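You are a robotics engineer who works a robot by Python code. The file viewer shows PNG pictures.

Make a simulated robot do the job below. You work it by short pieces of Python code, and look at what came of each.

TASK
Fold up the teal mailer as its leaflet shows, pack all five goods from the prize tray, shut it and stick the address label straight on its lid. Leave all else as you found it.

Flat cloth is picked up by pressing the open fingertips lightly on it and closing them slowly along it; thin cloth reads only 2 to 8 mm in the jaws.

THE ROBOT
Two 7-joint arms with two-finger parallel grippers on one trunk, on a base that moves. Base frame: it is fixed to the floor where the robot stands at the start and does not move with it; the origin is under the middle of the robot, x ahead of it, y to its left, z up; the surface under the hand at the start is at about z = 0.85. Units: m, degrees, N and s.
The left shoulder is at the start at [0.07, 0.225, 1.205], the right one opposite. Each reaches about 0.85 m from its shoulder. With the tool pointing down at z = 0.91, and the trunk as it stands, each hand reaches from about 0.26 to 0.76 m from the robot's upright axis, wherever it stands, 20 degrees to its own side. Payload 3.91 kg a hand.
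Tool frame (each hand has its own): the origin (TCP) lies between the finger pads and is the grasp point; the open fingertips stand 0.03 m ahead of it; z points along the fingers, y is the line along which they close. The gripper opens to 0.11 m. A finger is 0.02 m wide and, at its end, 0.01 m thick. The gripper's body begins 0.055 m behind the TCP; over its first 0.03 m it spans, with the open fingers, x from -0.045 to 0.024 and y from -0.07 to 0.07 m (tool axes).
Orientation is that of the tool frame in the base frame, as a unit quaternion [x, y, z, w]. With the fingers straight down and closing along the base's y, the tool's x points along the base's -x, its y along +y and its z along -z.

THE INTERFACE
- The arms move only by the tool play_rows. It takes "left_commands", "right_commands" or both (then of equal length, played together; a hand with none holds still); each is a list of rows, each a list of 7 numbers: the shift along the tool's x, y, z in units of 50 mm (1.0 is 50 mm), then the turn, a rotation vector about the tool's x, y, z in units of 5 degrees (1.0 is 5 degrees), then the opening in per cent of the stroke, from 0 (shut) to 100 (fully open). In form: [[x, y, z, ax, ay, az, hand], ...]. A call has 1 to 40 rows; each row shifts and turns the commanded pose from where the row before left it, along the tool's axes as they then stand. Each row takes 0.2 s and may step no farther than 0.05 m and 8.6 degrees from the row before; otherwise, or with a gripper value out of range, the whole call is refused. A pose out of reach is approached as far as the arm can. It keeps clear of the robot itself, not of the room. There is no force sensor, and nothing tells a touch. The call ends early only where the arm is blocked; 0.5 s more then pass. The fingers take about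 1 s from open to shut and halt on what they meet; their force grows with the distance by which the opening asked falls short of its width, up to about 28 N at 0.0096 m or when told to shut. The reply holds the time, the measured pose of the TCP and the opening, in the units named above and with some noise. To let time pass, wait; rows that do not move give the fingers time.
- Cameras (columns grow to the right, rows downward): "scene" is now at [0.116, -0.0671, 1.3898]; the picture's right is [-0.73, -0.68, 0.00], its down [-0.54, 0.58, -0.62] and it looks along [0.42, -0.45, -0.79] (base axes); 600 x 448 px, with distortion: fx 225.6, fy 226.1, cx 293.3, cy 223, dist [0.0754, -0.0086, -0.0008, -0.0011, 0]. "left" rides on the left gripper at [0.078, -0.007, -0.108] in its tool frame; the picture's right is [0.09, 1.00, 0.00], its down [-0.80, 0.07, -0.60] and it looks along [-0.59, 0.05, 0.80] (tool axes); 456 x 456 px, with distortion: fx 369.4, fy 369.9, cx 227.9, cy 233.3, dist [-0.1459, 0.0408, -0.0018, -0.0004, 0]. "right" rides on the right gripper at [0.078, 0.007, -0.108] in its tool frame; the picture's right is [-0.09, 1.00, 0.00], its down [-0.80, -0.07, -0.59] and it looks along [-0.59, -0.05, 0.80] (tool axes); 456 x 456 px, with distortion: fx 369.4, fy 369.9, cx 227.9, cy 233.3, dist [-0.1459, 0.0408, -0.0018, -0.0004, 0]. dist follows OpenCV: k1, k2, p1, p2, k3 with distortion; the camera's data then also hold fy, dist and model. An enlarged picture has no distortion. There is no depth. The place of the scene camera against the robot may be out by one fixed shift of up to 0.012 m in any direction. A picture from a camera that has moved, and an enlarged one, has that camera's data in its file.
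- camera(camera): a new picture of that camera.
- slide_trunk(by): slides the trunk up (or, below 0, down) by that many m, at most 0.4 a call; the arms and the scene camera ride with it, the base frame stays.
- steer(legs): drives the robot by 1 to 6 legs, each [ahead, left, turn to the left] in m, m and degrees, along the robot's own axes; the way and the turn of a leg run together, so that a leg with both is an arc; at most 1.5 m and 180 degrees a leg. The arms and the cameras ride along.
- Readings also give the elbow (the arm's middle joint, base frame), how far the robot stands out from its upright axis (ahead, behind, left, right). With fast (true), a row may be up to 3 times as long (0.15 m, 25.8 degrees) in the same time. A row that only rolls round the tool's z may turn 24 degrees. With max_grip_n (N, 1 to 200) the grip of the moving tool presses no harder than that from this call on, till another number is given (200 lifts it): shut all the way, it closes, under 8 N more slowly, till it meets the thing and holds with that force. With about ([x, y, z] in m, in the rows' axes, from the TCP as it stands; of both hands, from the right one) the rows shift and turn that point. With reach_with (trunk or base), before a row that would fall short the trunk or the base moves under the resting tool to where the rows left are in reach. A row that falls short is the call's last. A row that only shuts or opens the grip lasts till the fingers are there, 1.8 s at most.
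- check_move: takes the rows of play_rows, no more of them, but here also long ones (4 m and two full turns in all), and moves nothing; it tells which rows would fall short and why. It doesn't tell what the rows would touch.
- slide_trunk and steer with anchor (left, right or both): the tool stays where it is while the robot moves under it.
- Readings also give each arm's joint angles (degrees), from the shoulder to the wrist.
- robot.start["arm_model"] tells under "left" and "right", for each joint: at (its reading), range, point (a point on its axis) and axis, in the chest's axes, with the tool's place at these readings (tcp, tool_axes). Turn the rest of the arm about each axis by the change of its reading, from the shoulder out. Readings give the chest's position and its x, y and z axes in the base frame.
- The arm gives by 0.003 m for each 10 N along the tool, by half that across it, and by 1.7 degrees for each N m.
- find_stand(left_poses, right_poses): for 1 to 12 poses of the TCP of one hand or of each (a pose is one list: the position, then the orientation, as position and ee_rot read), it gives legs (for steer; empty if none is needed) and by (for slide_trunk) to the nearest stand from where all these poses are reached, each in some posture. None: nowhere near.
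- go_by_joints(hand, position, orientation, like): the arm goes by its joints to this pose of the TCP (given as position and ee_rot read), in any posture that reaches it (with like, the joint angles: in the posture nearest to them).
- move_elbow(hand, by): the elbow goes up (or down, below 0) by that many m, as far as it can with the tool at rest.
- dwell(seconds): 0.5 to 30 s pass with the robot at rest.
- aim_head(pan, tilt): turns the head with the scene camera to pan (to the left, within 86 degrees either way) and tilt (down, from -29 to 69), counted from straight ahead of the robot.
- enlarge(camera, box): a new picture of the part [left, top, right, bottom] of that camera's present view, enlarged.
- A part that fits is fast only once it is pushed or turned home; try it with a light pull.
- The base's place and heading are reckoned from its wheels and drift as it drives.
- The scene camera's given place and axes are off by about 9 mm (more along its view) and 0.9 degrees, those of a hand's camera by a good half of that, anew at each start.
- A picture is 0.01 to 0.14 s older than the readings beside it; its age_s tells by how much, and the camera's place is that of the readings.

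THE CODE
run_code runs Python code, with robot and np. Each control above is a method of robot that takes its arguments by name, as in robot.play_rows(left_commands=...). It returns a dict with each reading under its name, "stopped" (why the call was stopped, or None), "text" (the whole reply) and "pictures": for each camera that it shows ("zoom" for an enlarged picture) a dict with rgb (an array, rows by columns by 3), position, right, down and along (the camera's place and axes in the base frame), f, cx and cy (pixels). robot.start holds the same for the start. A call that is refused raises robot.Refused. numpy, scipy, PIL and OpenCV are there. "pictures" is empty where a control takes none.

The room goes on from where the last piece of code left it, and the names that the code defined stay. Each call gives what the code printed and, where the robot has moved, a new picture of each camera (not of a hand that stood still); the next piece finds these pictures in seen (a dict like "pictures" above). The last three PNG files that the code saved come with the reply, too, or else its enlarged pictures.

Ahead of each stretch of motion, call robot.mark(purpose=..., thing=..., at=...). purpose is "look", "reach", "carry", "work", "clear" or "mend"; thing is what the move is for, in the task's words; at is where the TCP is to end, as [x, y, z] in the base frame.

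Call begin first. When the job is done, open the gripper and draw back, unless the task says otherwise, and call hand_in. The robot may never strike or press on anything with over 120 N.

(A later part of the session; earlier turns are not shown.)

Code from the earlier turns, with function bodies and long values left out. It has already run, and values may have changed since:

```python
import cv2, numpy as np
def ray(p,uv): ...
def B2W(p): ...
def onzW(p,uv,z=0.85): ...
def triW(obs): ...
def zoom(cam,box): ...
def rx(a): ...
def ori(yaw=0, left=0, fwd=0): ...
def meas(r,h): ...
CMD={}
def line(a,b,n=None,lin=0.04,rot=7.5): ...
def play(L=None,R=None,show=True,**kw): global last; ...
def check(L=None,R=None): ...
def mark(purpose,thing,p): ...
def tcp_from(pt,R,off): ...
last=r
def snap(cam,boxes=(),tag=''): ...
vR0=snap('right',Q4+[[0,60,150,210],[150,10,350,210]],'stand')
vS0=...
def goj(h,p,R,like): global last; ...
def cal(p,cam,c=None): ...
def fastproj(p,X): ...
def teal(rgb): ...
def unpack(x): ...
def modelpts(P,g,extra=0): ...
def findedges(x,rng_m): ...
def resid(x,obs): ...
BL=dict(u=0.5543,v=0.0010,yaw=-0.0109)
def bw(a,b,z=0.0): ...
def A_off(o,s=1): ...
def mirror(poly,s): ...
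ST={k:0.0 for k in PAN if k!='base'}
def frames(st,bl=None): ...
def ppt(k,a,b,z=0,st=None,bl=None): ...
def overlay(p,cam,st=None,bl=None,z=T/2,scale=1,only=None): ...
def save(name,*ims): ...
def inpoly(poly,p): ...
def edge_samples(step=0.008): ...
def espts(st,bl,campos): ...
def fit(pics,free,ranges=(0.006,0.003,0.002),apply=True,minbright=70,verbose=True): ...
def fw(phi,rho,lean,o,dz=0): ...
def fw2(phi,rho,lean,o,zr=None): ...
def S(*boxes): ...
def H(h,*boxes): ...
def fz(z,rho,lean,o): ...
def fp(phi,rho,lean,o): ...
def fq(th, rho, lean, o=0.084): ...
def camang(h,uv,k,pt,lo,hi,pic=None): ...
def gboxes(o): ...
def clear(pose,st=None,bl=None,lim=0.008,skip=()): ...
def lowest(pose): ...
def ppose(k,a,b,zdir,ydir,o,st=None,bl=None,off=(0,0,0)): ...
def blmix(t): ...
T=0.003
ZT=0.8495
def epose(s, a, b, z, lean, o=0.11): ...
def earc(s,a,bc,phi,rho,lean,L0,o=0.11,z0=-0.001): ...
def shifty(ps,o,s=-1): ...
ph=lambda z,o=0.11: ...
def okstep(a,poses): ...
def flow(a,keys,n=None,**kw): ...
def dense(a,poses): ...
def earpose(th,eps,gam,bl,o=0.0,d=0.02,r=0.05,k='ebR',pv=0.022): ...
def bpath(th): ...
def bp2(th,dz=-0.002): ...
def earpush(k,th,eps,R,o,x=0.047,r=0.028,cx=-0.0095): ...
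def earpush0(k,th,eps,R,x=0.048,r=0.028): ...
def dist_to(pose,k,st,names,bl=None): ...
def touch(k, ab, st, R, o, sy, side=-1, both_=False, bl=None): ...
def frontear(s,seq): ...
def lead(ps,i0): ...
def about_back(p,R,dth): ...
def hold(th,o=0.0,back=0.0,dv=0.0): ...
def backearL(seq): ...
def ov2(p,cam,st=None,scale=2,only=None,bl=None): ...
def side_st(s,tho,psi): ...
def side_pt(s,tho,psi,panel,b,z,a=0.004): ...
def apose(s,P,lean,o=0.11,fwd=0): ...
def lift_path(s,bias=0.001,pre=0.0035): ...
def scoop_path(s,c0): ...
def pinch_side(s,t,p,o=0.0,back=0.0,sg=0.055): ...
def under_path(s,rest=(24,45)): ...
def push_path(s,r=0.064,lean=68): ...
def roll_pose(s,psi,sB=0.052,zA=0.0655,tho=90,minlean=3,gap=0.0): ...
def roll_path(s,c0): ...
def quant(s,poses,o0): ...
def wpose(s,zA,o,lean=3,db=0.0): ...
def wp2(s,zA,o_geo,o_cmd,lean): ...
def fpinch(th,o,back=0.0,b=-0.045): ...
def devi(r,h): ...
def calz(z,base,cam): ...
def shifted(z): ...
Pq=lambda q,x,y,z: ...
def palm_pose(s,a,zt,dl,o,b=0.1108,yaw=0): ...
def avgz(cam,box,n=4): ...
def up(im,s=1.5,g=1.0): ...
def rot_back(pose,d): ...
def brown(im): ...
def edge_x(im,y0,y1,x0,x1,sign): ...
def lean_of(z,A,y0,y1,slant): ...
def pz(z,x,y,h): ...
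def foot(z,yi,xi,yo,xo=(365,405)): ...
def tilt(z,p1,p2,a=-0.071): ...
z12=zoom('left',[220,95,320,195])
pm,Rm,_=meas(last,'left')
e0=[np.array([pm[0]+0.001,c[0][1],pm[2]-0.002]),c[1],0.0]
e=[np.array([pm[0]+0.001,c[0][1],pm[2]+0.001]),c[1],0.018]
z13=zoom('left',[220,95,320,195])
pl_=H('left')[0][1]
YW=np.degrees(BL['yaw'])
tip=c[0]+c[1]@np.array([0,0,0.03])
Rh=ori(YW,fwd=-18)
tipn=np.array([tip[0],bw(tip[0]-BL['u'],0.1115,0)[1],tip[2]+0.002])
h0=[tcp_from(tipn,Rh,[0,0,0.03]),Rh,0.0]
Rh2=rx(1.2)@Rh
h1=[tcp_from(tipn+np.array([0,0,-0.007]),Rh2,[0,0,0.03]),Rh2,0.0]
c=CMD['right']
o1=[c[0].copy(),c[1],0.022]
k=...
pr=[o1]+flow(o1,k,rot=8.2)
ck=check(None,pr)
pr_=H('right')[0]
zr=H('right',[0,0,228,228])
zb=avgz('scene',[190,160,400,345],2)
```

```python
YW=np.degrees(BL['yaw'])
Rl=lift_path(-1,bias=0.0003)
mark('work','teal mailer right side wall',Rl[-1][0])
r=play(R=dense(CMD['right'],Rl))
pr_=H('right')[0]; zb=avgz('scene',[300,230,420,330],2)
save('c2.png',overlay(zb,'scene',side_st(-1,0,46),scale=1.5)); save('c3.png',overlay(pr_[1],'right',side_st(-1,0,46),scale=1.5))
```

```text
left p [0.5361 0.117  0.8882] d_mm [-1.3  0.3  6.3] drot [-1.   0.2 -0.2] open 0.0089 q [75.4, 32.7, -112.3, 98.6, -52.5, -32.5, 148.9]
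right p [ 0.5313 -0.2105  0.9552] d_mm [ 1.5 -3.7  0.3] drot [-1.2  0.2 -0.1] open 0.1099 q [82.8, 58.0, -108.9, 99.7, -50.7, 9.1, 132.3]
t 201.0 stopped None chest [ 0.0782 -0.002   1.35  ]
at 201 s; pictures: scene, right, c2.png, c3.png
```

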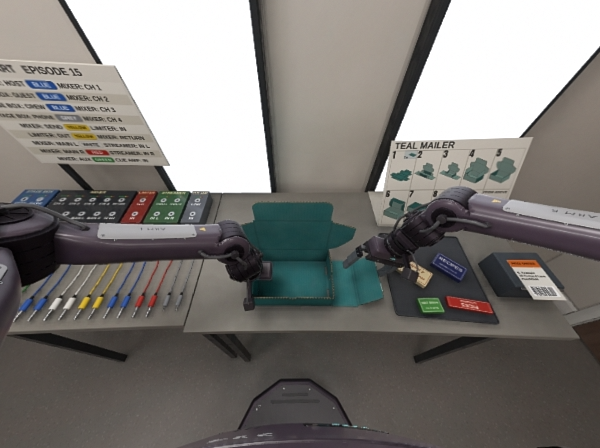

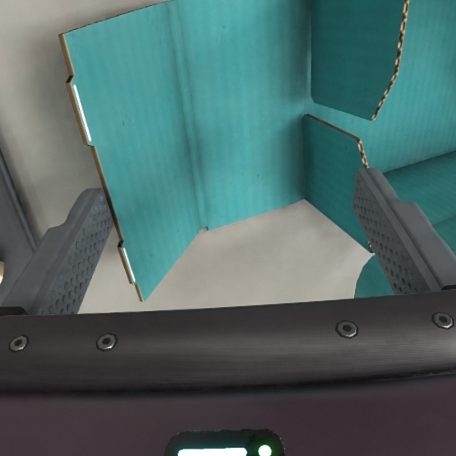

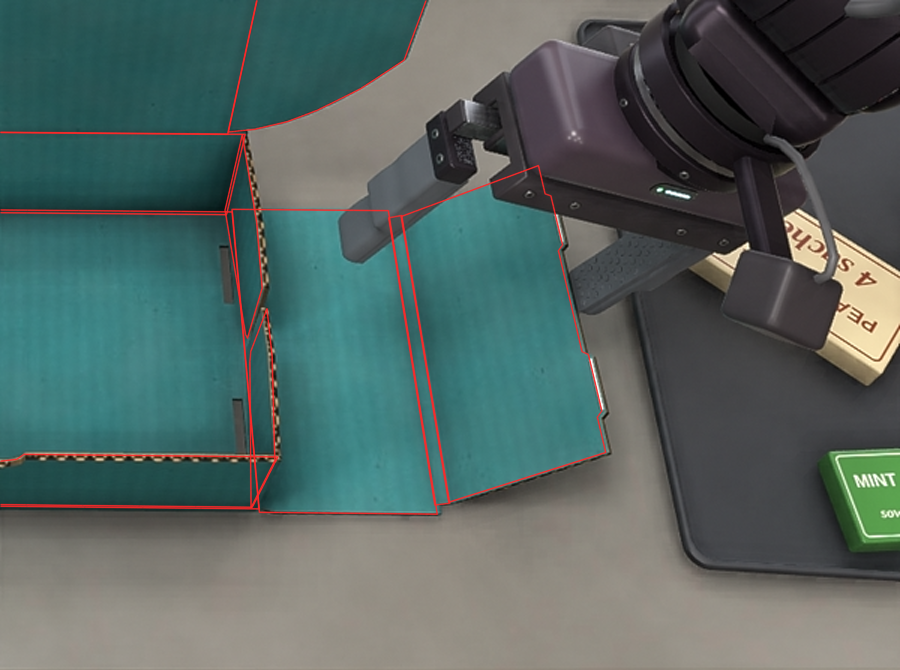

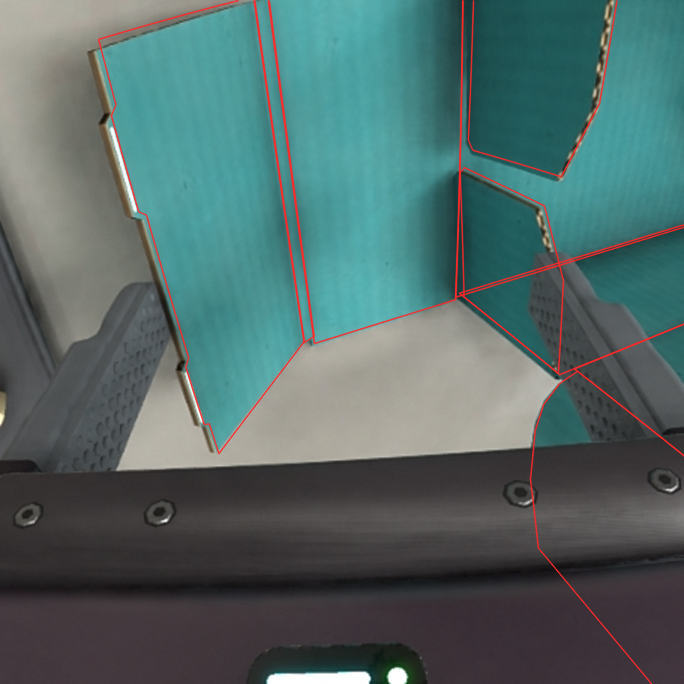

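```python
za=avgz('right',[60,150,160,250],2); zs_=avgz('scene',[362,262,392,285],4)
save('c2.png',up(za['rgb'],1.6,1.3),up(zs_['rgb'],1.6,1.5))
fit([('right',pr_[1])]+H('right',[0,0,228,228]),['stR','siR'],ranges=(0.006,0.003),apply=False,minbright=45) if False else None
ST.update(side_st(-1,0,45))
fit([('right',pr_[1])]+H('right',[0,0,228,228],[60,150,260,350]),['u','v','siR'],ranges=(0.005,0.003,0.002),apply=False,minbright=45)
pm,Rm,om=meas(last,'right'); tipA=pm+Rm@np.array([0,-om/2,0.03]); Rp,tp=frames(ST)['siR']; print('pad tip corner in panel coords',Rp.T@(tipA-tp))
```

```text
n [51, 16, 20] rms mm 0.67 {'u': (0.5316, 0.0002), 'v': (0.0043, 0.0003), 'siR': (23.4139, 0.3542)}
pad tip corner in panel coords [ 0.0053 -0.2764 -0.0023]
at 201 s; pictures: c2.png
```

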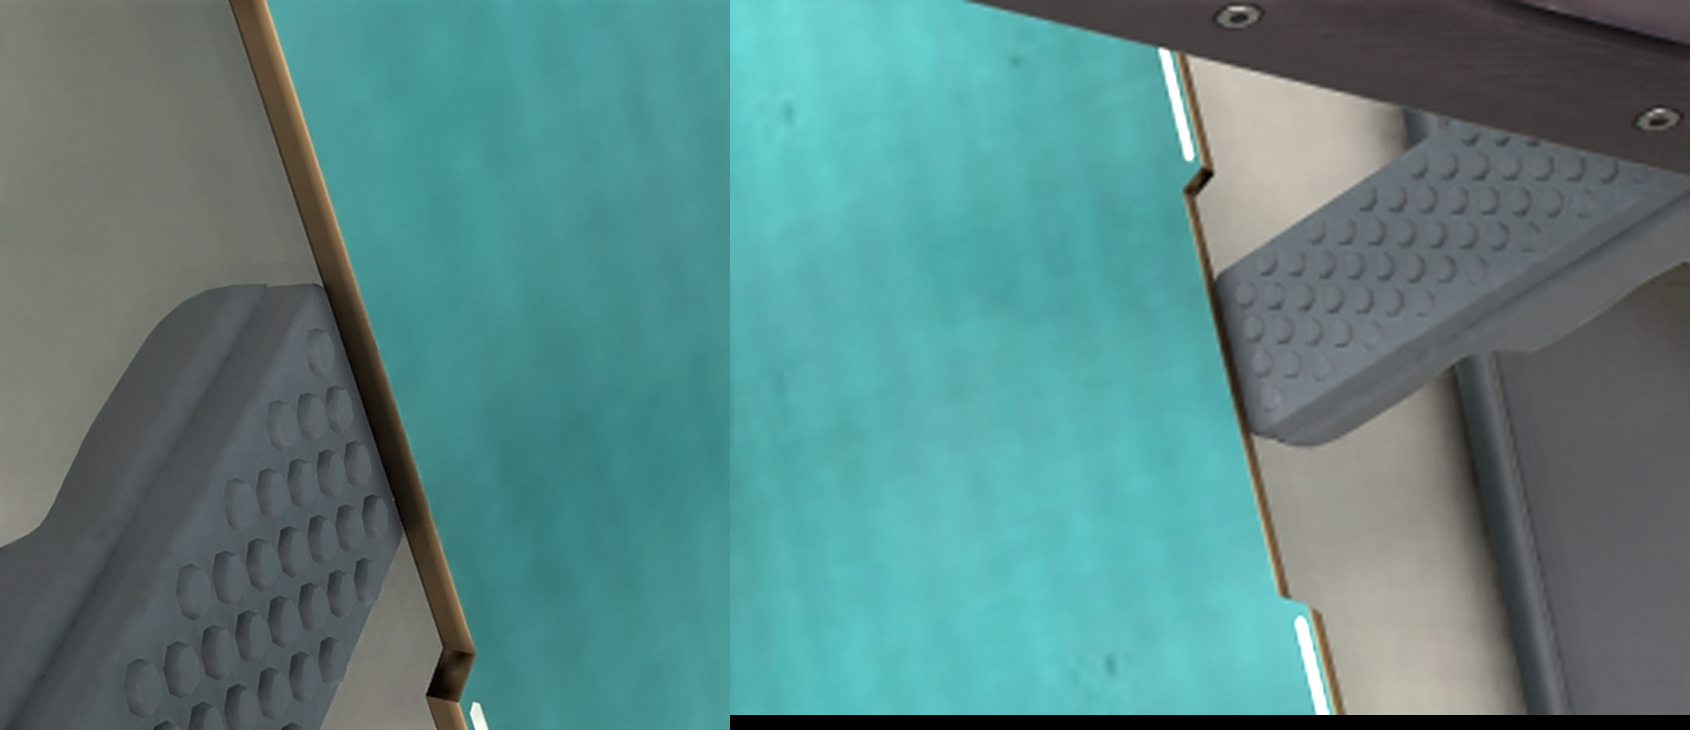

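```python
Rl=[apose(-1,side_pt(-1,0,psi,'si',0.2755-0.0035,-0.0022),le) for psi,le in [(52,27),(58,29),(64,31),(70,31),(74,30)]]
mark('work','teal mailer right side wall',Rl[-1][0])
r=play(R=dense(CMD['right'],Rl))
pr_=H('right')[0]; zb=avgz('scene',[300,230,420,330],2)
save('c2.png',overlay(zb,'scene',side_st(-1,0,74),scale=1.5)); save('c3.png',overlay(pr_[1],'right',side_st(-1,0,74),scale=1.5))
```

```text
left p [0.5361 0.117  0.8881] d_mm [-1.3  0.3  6.2] drot [-1.   0.2 -0.2] open 0.0089 q [75.4, 32.6, -112.2, 98.5, -52.6, -32.5, 149.0]
right p [ 0.5323 -0.1831  0.9791] d_mm [ 1.9 -0.9  1.6] drot [-0.8  0.2 -0.3] open 0.1096 q [82.0, 59.3, -105.8, 101.8, -48.6, 13.0, 134.0]
t 202.3 stopped None chest [ 0.0786 -0.001   1.3511]
at 202 s; pictures: scene, right, c2.png, c3.png
```

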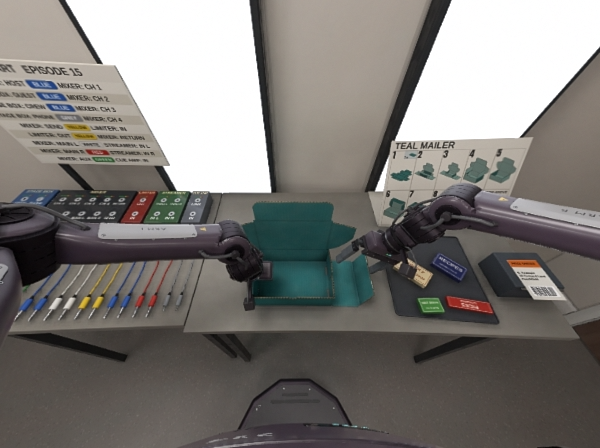

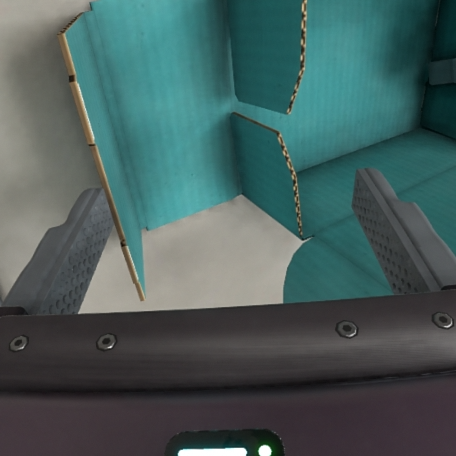

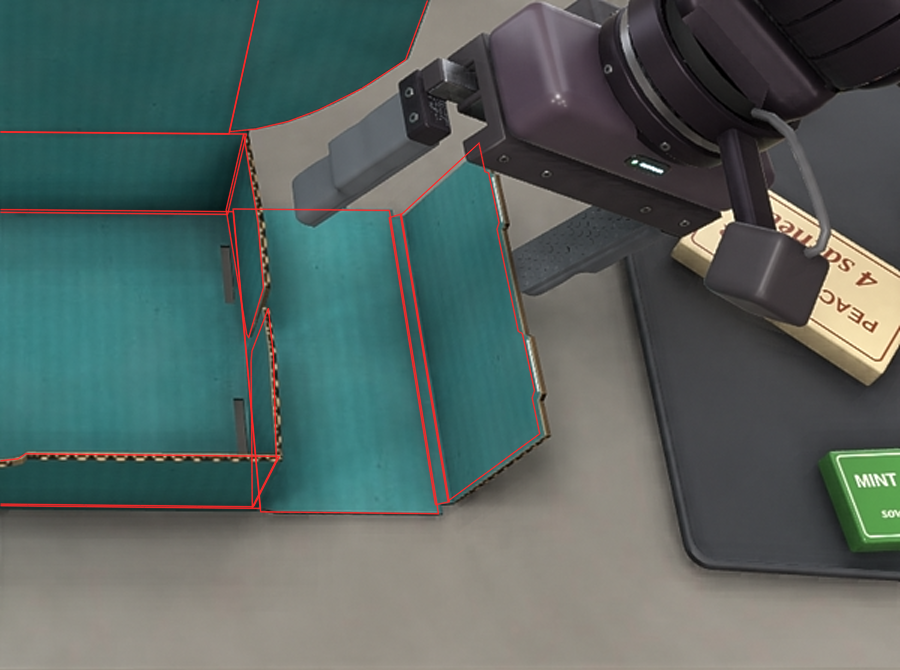

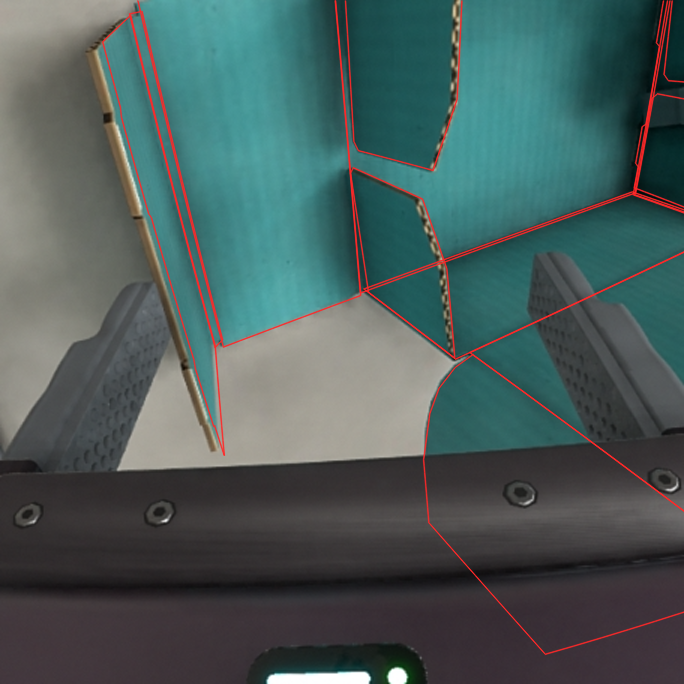

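```python
Rl=[apose(-1,side_pt(-1,0,psi,'si',0.2755-0.004,-0.0022),le) for psi,le in [(82,30),(90,30),(97,31),(102,32)]]
st45=side_st(-1,0,45)
k=[apose(-1,bw(.004,-.205,.097),36,0.10),apose(-1,bw(.004,-.262,.082),43,0.07),pinch_side(-1,0,45,0.05,0.062)]
Ra=flow(Rl[-1],k)
for ps in Ra: print(np.round(ps[0],3),round(ps[2],3),clear(ps,st45,lim=0.012))
ck=check(None,Rl+Ra)
mark('work','teal mailer right side wall',Rl[-1][0])
r=play(R=dense(CMD['right'],Rl))
mark('reach','teal mailer right side wall',Ra[-1][0])
r=play(R=Ra)
ST.update(st45)
pr_=H('right')[0]; zb=avgz('scene',[190,160,400,345],2)
fit([('scene',zb),pr_],['u','v','yaw','siR'],ranges=(0.008,0.004,0.002),minbright=45)
save('c2.png',overlay(zb,'scene',scale=1.5)); save('c3.png',overlay(pr_[1],'right',scale=1.5))
```

```text
[ 0.531 -0.17   0.999] 0.102 
[ 0.53  -0.204  0.997] 0.09 
[ 0.529 -0.241  0.983] 0.075 
[ 0.529 -0.264  0.963] 0.061 
[ 0.528 -0.276  0.936] 0.05 
every row is in reach
left p [0.5361 0.1169 0.8881] d_mm [-1.2  0.2  6.2] drot [-1.   0.2 -0.2] open 0.0089 q [75.0, 32.4, -112.4, 98.1, -52.1, -32.6, 148.7]
right p [ 0.5327 -0.1469  0.9822] d_mm [1.6 1.2 0.7] drot [-0.2 -0.2  0.1] open 0.1094 q [80.5, 56.0, -105.0, 102.2, -45.6, 12.2, 136.7]
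t 203.5 stopped None chest [ 0.0782 -0.0013  1.3537]
left p [0.5361 0.1169 0.8881] d_mm [-1.2  0.2  6.2] drot [-1.   0.2 -0.2] open 0.0089 q [75.1, 32.5, -112.4, 98.3, -52.2, -32.6, 148.8]
right p [ 0.5273 -0.275   0.9367] d_mm [-1.   1.3  0.5] drot [ 0.  -0.2  0.1] open 0.0500 q [73.2, 66.1, -108.8, 85.6, -37.0, 37.2, 116.3]
t 205.8 stopped None chest [ 0.0793 -0.0029  1.353 ]
n [126, 22] rms mm 0.59 {'u': (0.5307, 0.0001), 'v': (0.0058, 0.0001), 'yaw': (-0.0254, 0.0009), 'siR': (20.9582, 0.3363)}
at 206 s; pictures: scene, right, c2.png, c3.png
```

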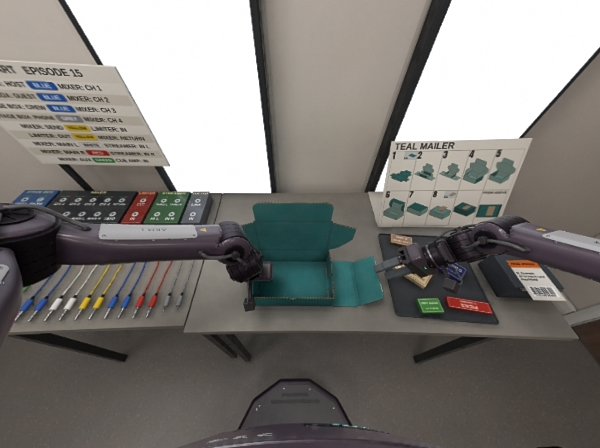

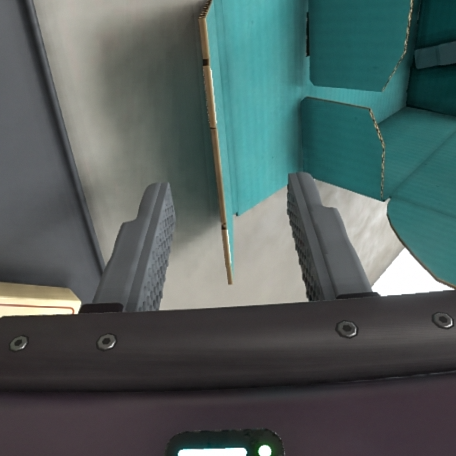

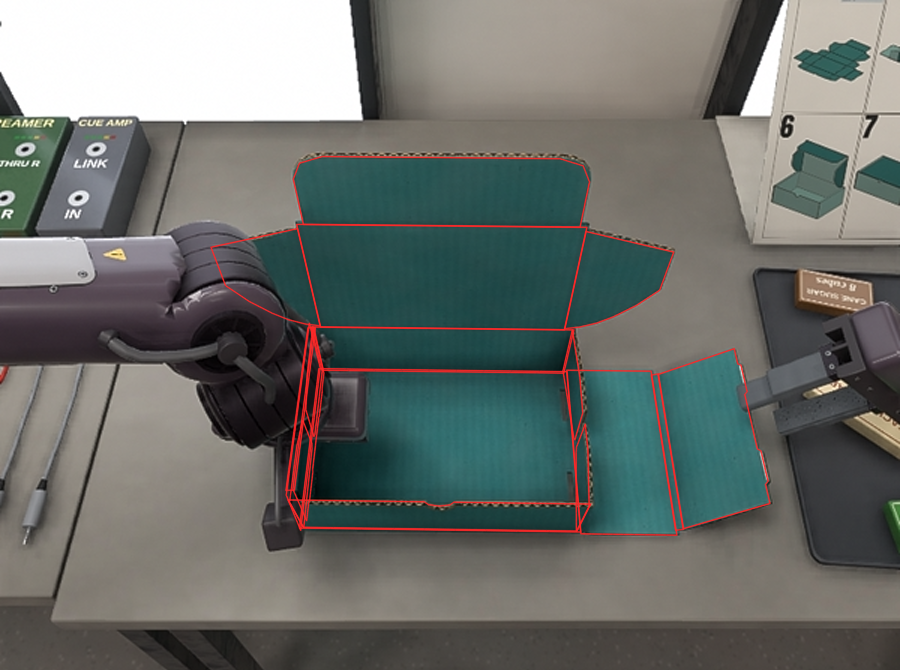

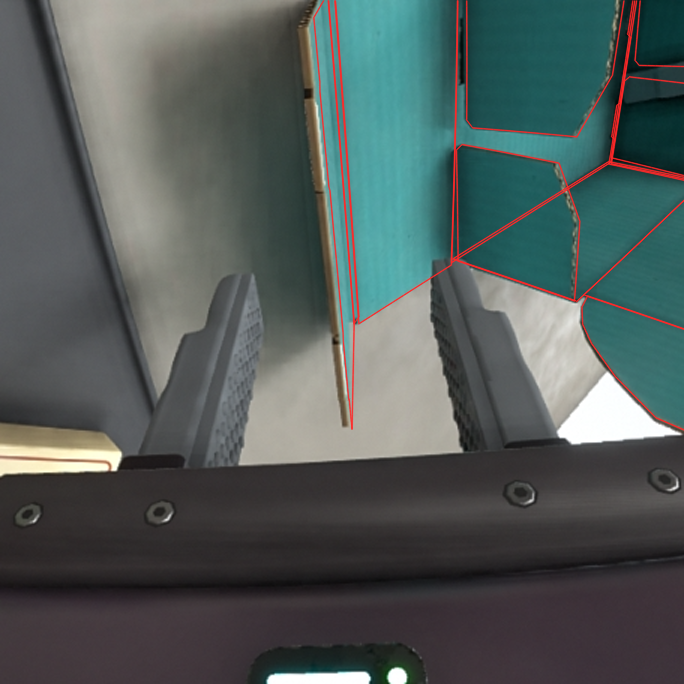

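```python
za=avgz('right',[0,240,120,340],2); zs_=avgz('scene',[375,235,455,300],3)
save('c2.png',up(za['rgb'],1.6,1.0)); save('c3.png',up(zs_['rgb'],1.5,1.0))
print(za['rgb'].shape, zs_['rgb'].shape)
print(type(vS0),list(vS0.keys()),len(vS0['z']),len(vR0['z']))
```

```text
(456, 456, 3) (447, 600, 3)
<class 'dict'> ['cam', 'pic', 'z', 'r', 'tag'] 6 6
at 206 s; pictures: c2.png, c3.png
```

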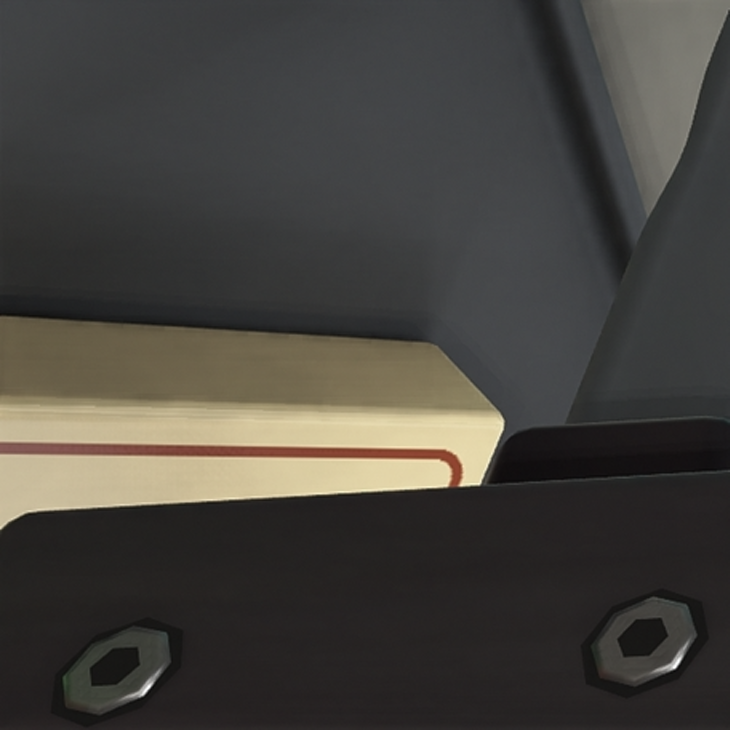

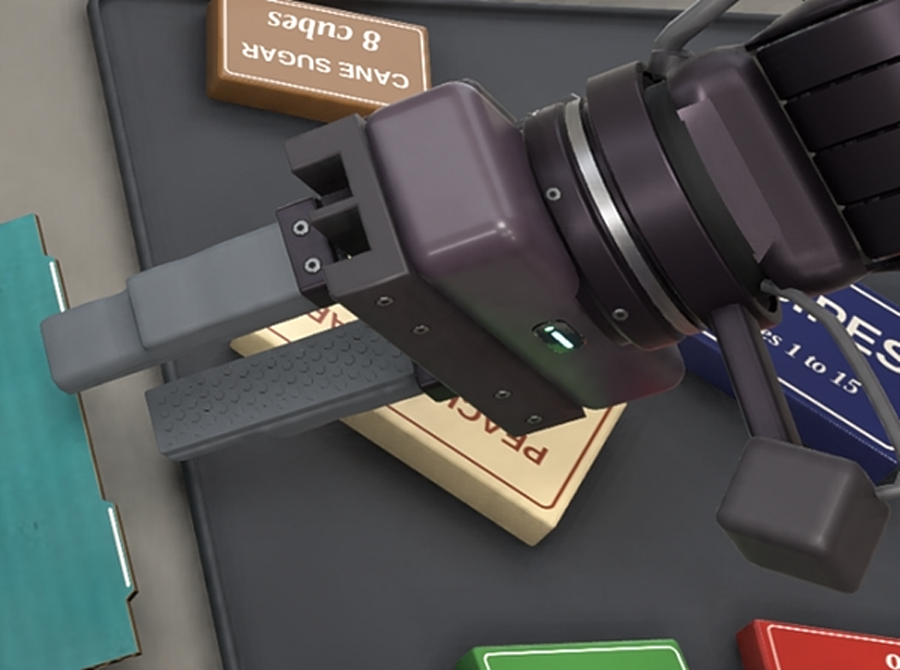

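```python
f=lambda x,y,s:((x+0.5)/s-0.5,(y+0.5)/s-0.5)
qa=cal(za,'right'); qs=cal(zs_,'scene')
B_,e1=triW([(qa,f(434,343,1.6)),(qs,f(229,347,1.5))]); print('bottom corner',B_,B_[2]-ZT,e1)
# top corner: on the vertical through the bottom corner
o=B2W(qa['position']); d=B2W(qa['position']+ray(qa,f(505,417,1.6))[0])-o
t=np.dot((B_-o)[:2],d[:2])/np.dot(d[:2],d[:2]); Tp=o+t*d; print('top corner',Tp,Tp[2]-ZT)
print('near corner bottom',onzW(qs,f(535,546,1.5),B_[2]),'top',onzW(qs,f(553,525,1.5),Tp[2]))
print('sugar', onzW(qs,f(208,95,1.5),B_[2]),'mint',onzW(qs,f(475,647,1.5),Tp[2]))
```

```text
bottom corner [ 0.5716 -0.3201  0.8571] 0.007622792043487481 [0.0001 0.0001]
top corner [ 0.5716 -0.32    0.8713] 0.02175688463504699
near corner bottom [[ 0.5053 -0.3934  0.8571]] top [[ 0.5059 -0.3927  0.8713]]
sugar [[ 0.6662 -0.3393  0.8571]] mint [[ 0.4698 -0.3573  0.8713]]
at 206 s; pictures: none, as the robot has not moved
```

```python
ST.update(side_st(-1,0,43.5)); YW=np.degrees(BL['yaw'])
Ra=flow(CMD['right'],[pinch_side(-1,0,43.5,0.03,0.022),pinch_side(-1,0,43.5,0.02)])
for ps in Ra: print(np.round(ps[0],3),lowest(ps),clear(ps))
seq=[(2,44),(7,44),(14,45),(21,45),(28,46),(35,46),(42,47),(49,47),(55,48),(60,48)]
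Rb=[pinch_side(-1,0,43.5,0.0)]+[pinch_side(-1,t,p) for t,p in seq]
for ps,(t,p) in zip(Rb[1:],seq): print(t,p,np.round(ps[0],3),clear(ps,side_st(-1,t,p),skip=[('tip','siR'),('fin','siR')]))
a_,b_=under_path(-1)
ck=check(None,Ra+Rb+a_+b_)
if 'short' not in ck['text']:
    mark('reach','teal mailer right side wall',Ra[-1][0]); r=play(R=Ra,show=False)
    mark('work','teal mailer right side wall',Rb[-1][0]); r=play(R=dense(CMD['right'],Rb))
    pr_=H('right')[0]; zb=avgz('scene',[190,160,400,345],2)
    save('c2.png',overlay(zb,'scene',side_st(-1,60,48),scale=1.5)); save('c3.png',overlay(pr_[1],'right',side_st(-1,60,48),scale=1.5))
```

```text
[ 0.528 -0.255  0.913] {'body': 51, 'wrist': 104, 'cam': 108} 
[ 0.529 -0.233  0.891] {'body': 29, 'wrist': 81, 'cam': 86} tip-/table 7
2 44 [ 0.529 -0.231  0.896] 
7 44 [ 0.529 -0.227  0.906] 
14 45 [ 0.529 -0.218  0.921] 
21 45 [ 0.529 -0.209  0.934] 
28 46 [ 0.53  -0.197  0.946] 
35 46 [ 0.53  -0.185  0.956] 
42 47 [ 0.53  -0.171  0.964] 
49 47 [ 0.531 -0.157  0.971] 
55 48 [ 0.531 -0.143  0.975] 
60 48 [ 0.531 -0.132  0.977] 
every row is in reach
left p [0.5375 0.1151 0.8899] d_mm [ 0.1 -1.6  8. ] drot [-0.8 -0.  -0.3] open 0.0089 q [75.1, 32.2, -112.3, 98.0, -52.4, -32.7, 148.8]
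right p [ 0.5325 -0.1312  0.9792] d_mm [1.2 0.7 1.9] drot [-0.2 -0.4  0.2] open 0.0024 q [93.1, 15.2, -117.6, 90.3, -80.9, -1.8, 166.3]
t 210.3 stopped None chest [ 0.0795 -0.0025  1.3534]
at 210 s; pictures: scene, right, c2.png, c3.png
```

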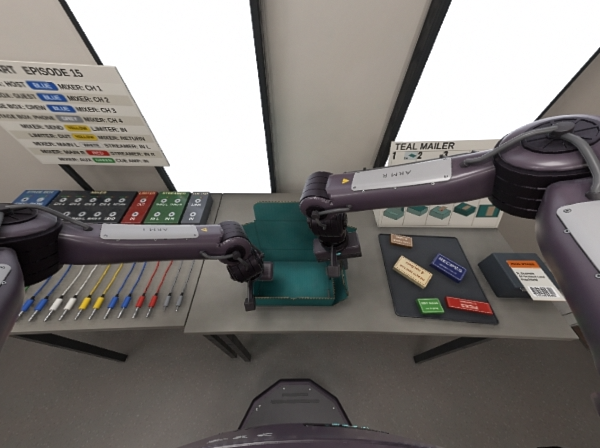

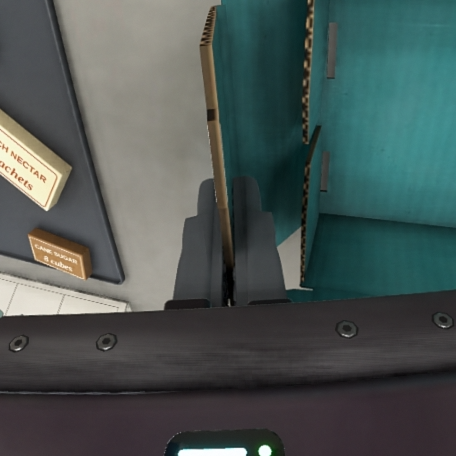

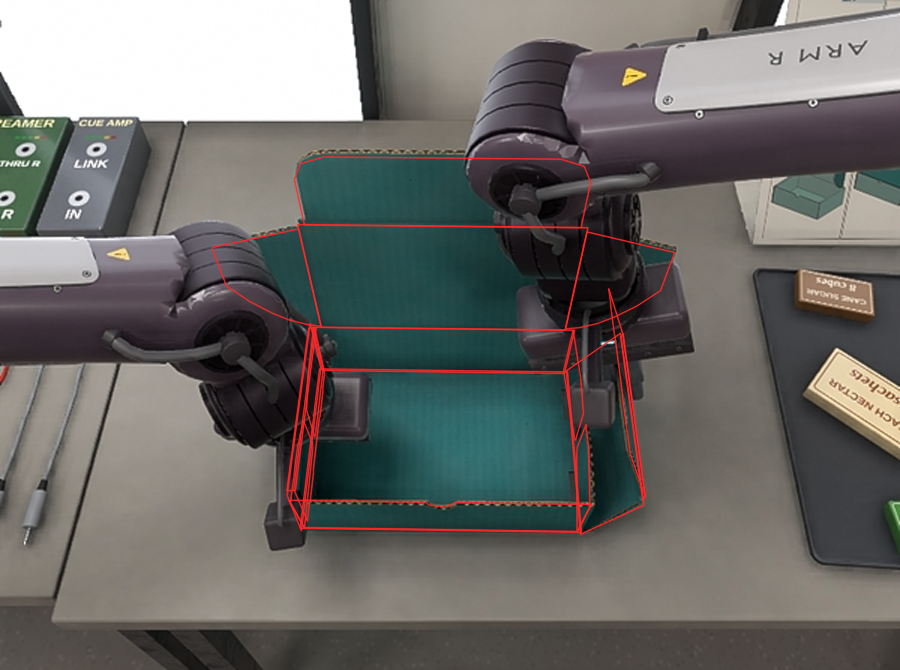

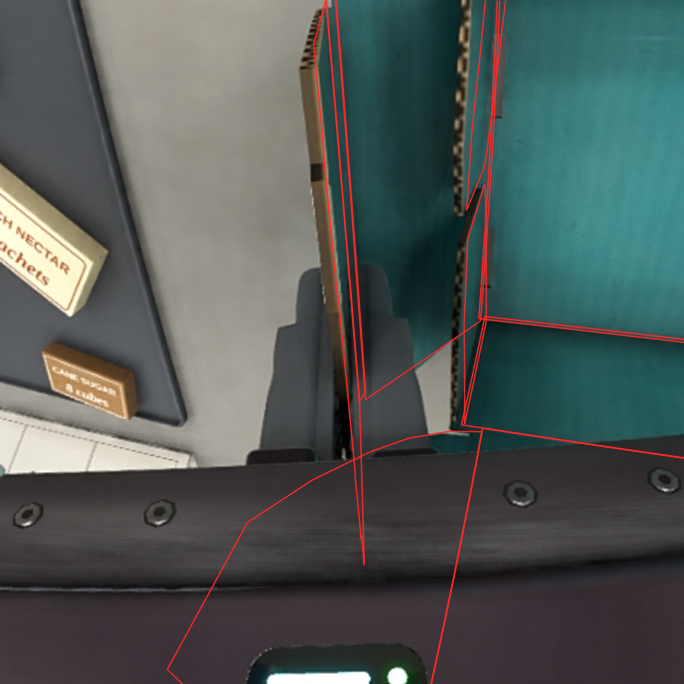

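```python
for ps in b_: print(np.round(ps[0],3),lowest(ps),clear(ps,side_st(-1,24,45)))
Rr=dense(CMD['right'],a_+b_)
mark('work','teal mailer right side wall',Rr[-1][0])
r=play(R=Rr)
ST.update(side_st(-1,24,44))
pr_=H('right')[0]; zb=avgz('scene',[190,160,400,345],2)
fit([('scene',zb)],['u','v','yaw','back'],ranges=(0.006,0.003,0.002),minbright=45)
fit([('scene',zb),pr_],['soR','siR'],ranges=(0.008,0.004,0.002),minbright=45)
save('c2.png',overlay(zb,'scene',scale=1.5)); save('c3.png',overlay(pr_[1],'right',scale=1.5),up(H('left')[0][1]['rgb']))
```

```text
[ 0.53  -0.193  0.948] {'body': 122, 'wrist': 178, 'cam': 174} tip-/siR 7
[ 0.53  -0.187  0.951] {'body': 116, 'wrist': 172, 'cam': 170} tip-/siR 8
[ 0.53  -0.188  0.95 ] {'body': 104, 'wrist': 159, 'cam': 160} 
[ 0.53  -0.19   0.945] {'body': 88, 'wrist': 142, 'cam': 146} 
[ 0.53  -0.193  0.941] {'body': 73, 'wrist': 124, 'cam': 130} 
[ 0.53  -0.195  0.937] {'body': 59, 'wrist': 107, 'cam': 115} 
[ 0.53  -0.198  0.934] {'body': 46, 'wrist': 91, 'cam': 102} 
[ 0.53  -0.199  0.931] {'body': 37, 'wrist': 79, 'cam': 90} 
left p [0.5375 0.1151 0.8899] d_mm [ 0.1 -1.6  8. ] drot [-0.8 -0.  -0.3] open 0.0089 q [75.0, 32.2, -112.4, 98.0, -52.2, -32.7, 148.7]
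right p [ 0.5297 -0.1985  0.9312] d_mm [0.2 0.9 0.5] drot [-0.3  0.1  0.1] open 0.1085 q [60.8, 58.6, -107.0, 79.2, -10.9, 53.6, 128.0]
t 213.6 stopped None chest [ 0.0792 -0.0025  1.3533]
n [97] rms mm 0.73 {'u': (0.5332, 0.0004), 'v': (0.0043, 0.0002), 'yaw': (-0.0235, 0.0019), 'back': (90.3316, 0.0784)}
n [114, 25] rms mm 0.75 {'soR': (24.2076, 0.2703), 'siR': (27.0904, 0.3969)}
at 214 s; pictures: scene, right, c2.png, c3.png
```

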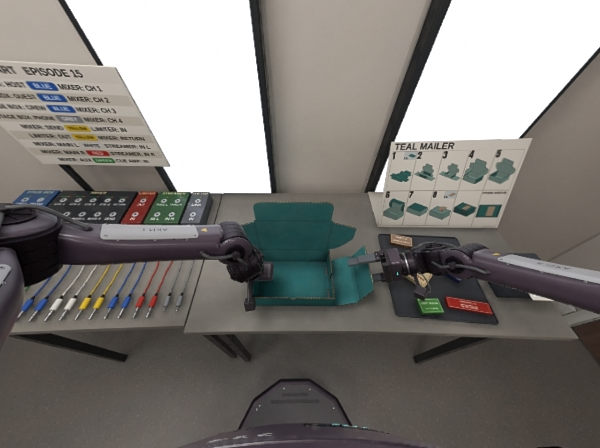

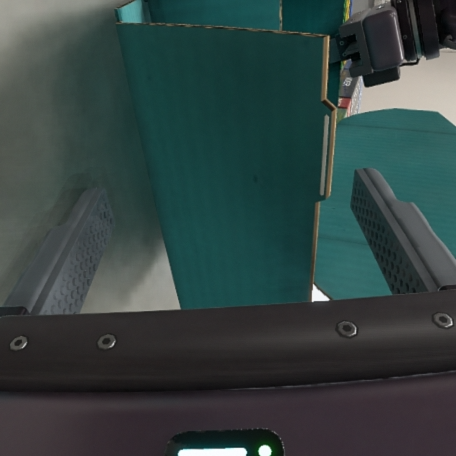

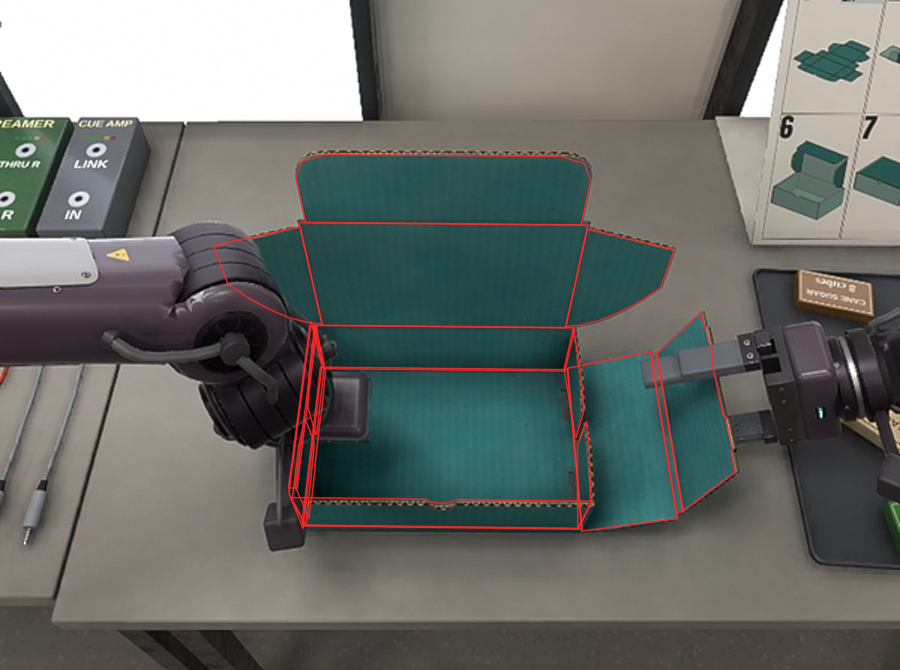

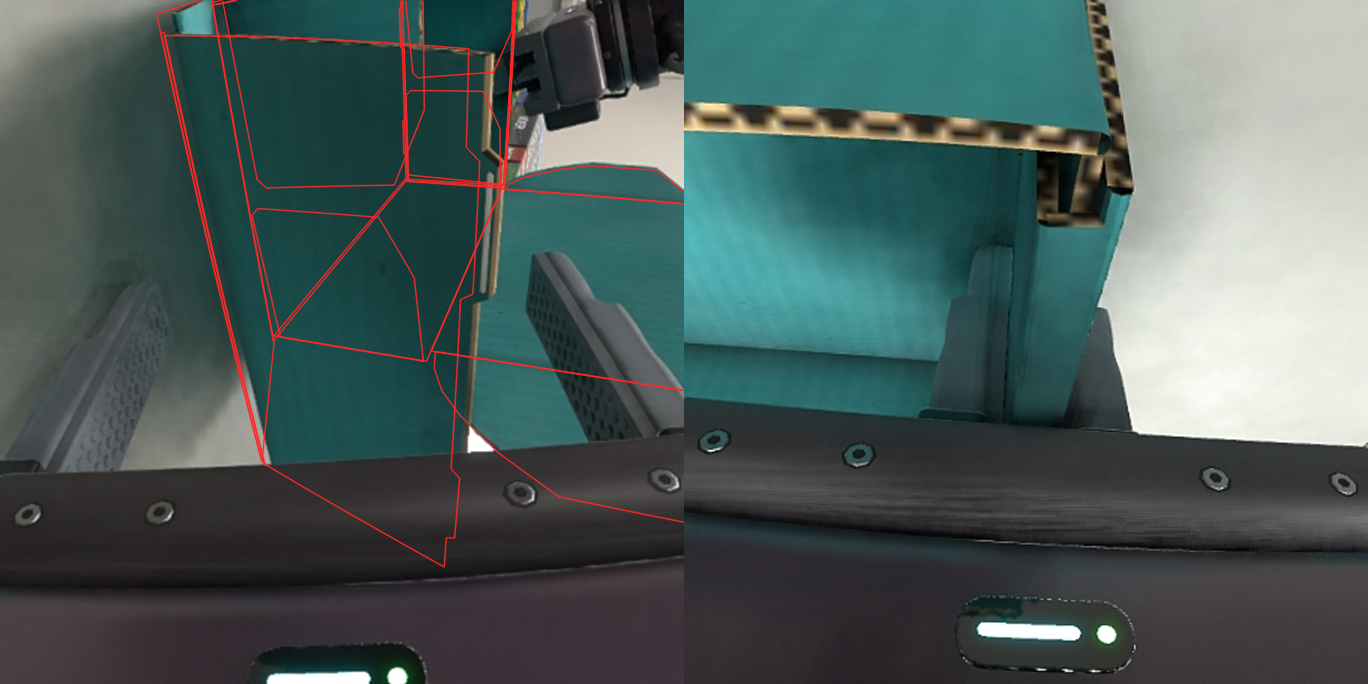

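```python
ST.update(side_st(-1,27,44)); ST['back']=89.5; BL['u']=0.532
zs2=avgz('scene',[300,230,400,320],3)
fit([('scene',zb),('scene',zs2),pr_],['u','v','yaw','back','soR','siR'],ranges=(0.005,0.003,0.002),minbright=45)
save('c2.png',ov2(zs2,'scene',scale=1.5)); save('c3.png',ov2(pr_[1],'right',scale=1.5,only=['soR','stR','siR']))
```

```text
n [120, 73, 36] rms mm 0.53 {'u': (0.5312, 0.0001), 'v': (0.0043, 0.0001), 'yaw': (-0.0214, 0.0007), 'back': (89.915, 0.0443), 'soR': (26.5732, 0.1817), 'siR': (24.0908, 0.3175)}
at 214 s; pictures: c2.png, c3.png
```

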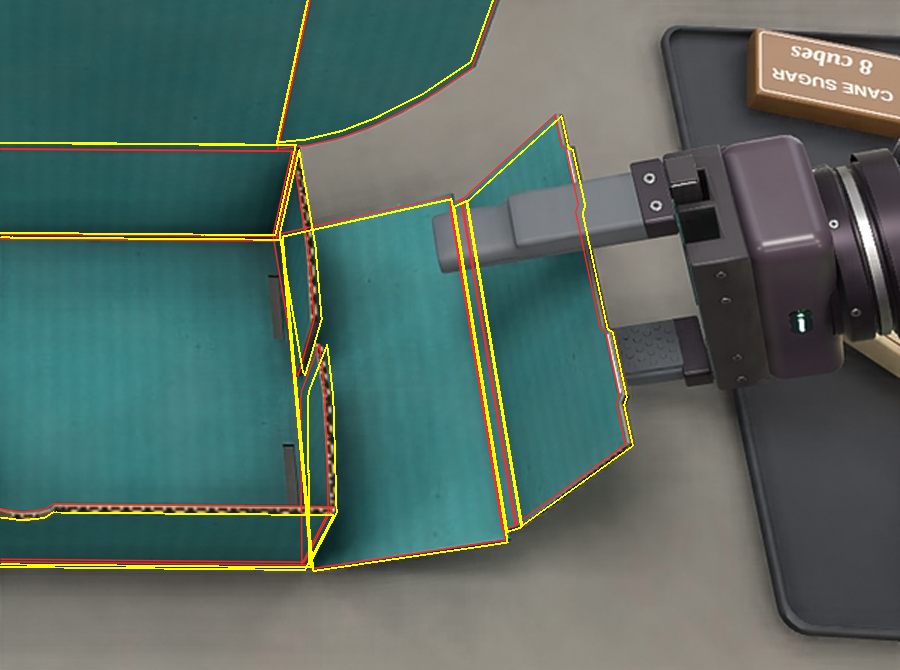

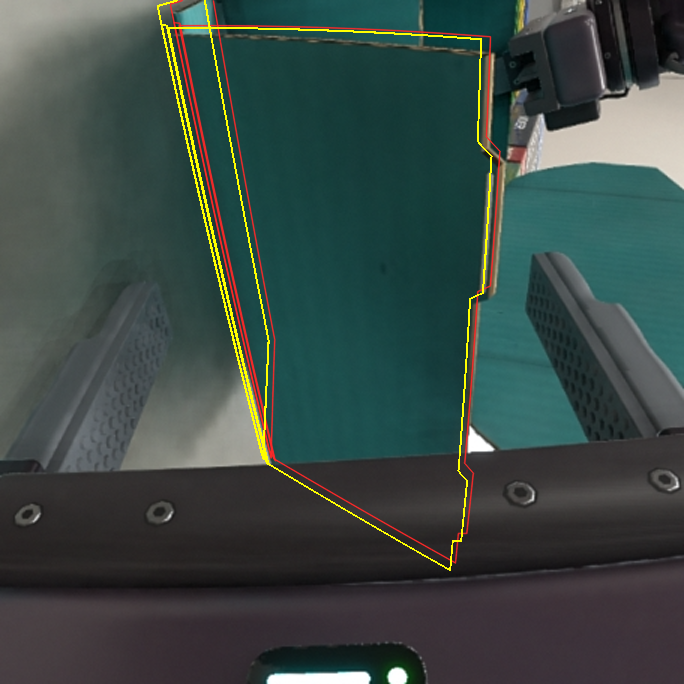

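```python
YW=np.degrees(BL['yaw']); PSI=46
ts=(24,30,38,47,56,66,75,83,88,90.5)
b=[apose(-1,side_pt(-1,t,PSI,'so',0.115+0.064,-T/2),68) for t in ts]
for ps,t in zip(b,ts): print(t,np.round(ps[0],3),clear(ps,side_st(-1,max(t,26.5),PSI)))
Rr=dense(CMD['right'],b); ck=check(None,Rr)
mark('work','teal mailer right side wall',Rr[-1][0])
if 'short' not in ck['text']: r=play(R=Rr)
ST.update(side_st(-1,89,PSI)); ST.update(efR=90,ebR=90)
pr_=H('right')[0]; zb=avgz('scene',[190,160,400,345],2); zs2=avgz('scene',[290,240,370,315],3)
fit([('scene',zb),('scene',zs2),pr_],['u','v','yaw','back','soR','siR'],ranges=(0.005,0.003,0.002),minbright=45)
save('c2.png',ov2(zs2,'scene',scale=1.5,only=['soR','siR','front'])); save('c3.png',overlay(pr_[1],'right',scale=1.5,only=['soR','stR','siR']))
```

```text
24 [ 0.531 -0.177  0.938] tip-/soR 3, tip-/stR 4, tip-/siR 7
30 [ 0.531 -0.174  0.944] tip-/soR 1, tip-/stR 2, tip-/siR 5, fin-/stR 7, fin-/siR 7
38 [ 0.531 -0.169  0.951] tip-/soR 1, tip-/stR 4, tip-/siR 8
47 [ 0.532 -0.163  0.959] tip-/soR 1, tip-/stR 6
56 [ 0.532 -0.155  0.965] tip-/soR 1, tip-/stR 8
66 [ 0.532 -0.145  0.971] tip-/soR 1
75 [ 0.532 -0.136  0.975] tip-/soR 1
83 [ 0.532 -0.127  0.977] tip-/efR 6, tip-/ebR 6, tip-/soR 1
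88 [ 0.532 -0.122  0.977] tip-/efR 2, tip-/ebR 1, tip-/soR 1
90.5 [ 0.533 -0.119  0.977] tip-/efR 2, tip-/ebR -2, tip-/soR 1
every row is in reach
left p [0.5375 0.115  0.8899] d_mm [ 0.2 -1.7  8. ] drot [-0.8 -0.  -0.3] open 0.0089 q [75.0, 32.3, -112.4, 98.0, -52.1, -32.7, 148.6]
right p [ 0.5328 -0.1206  0.9776] d_mm [ 0.3 -1.7  0.4] drot [-0.4 -0.  -0.2] open 0.1093 q [64.4, 57.8, -104.3, 91.4, -12.4, 41.4, 134.0]
t 215.9 stopped None chest [ 0.0794 -0.0029  1.3537]
n [74, 11, 36] rms mm 0.45 {'u': (0.5305, 0.0001), 'v': (0.0033, 0.0002), 'yaw': (-0.0197, 0.0009), 'back': (89.7825, 0.0427), 'soR': (91.8759, 0.4003), 'siR': (19.6099, 0.5747)}
at 216 s; pictures: scene, right, c2.png, c3.png
```

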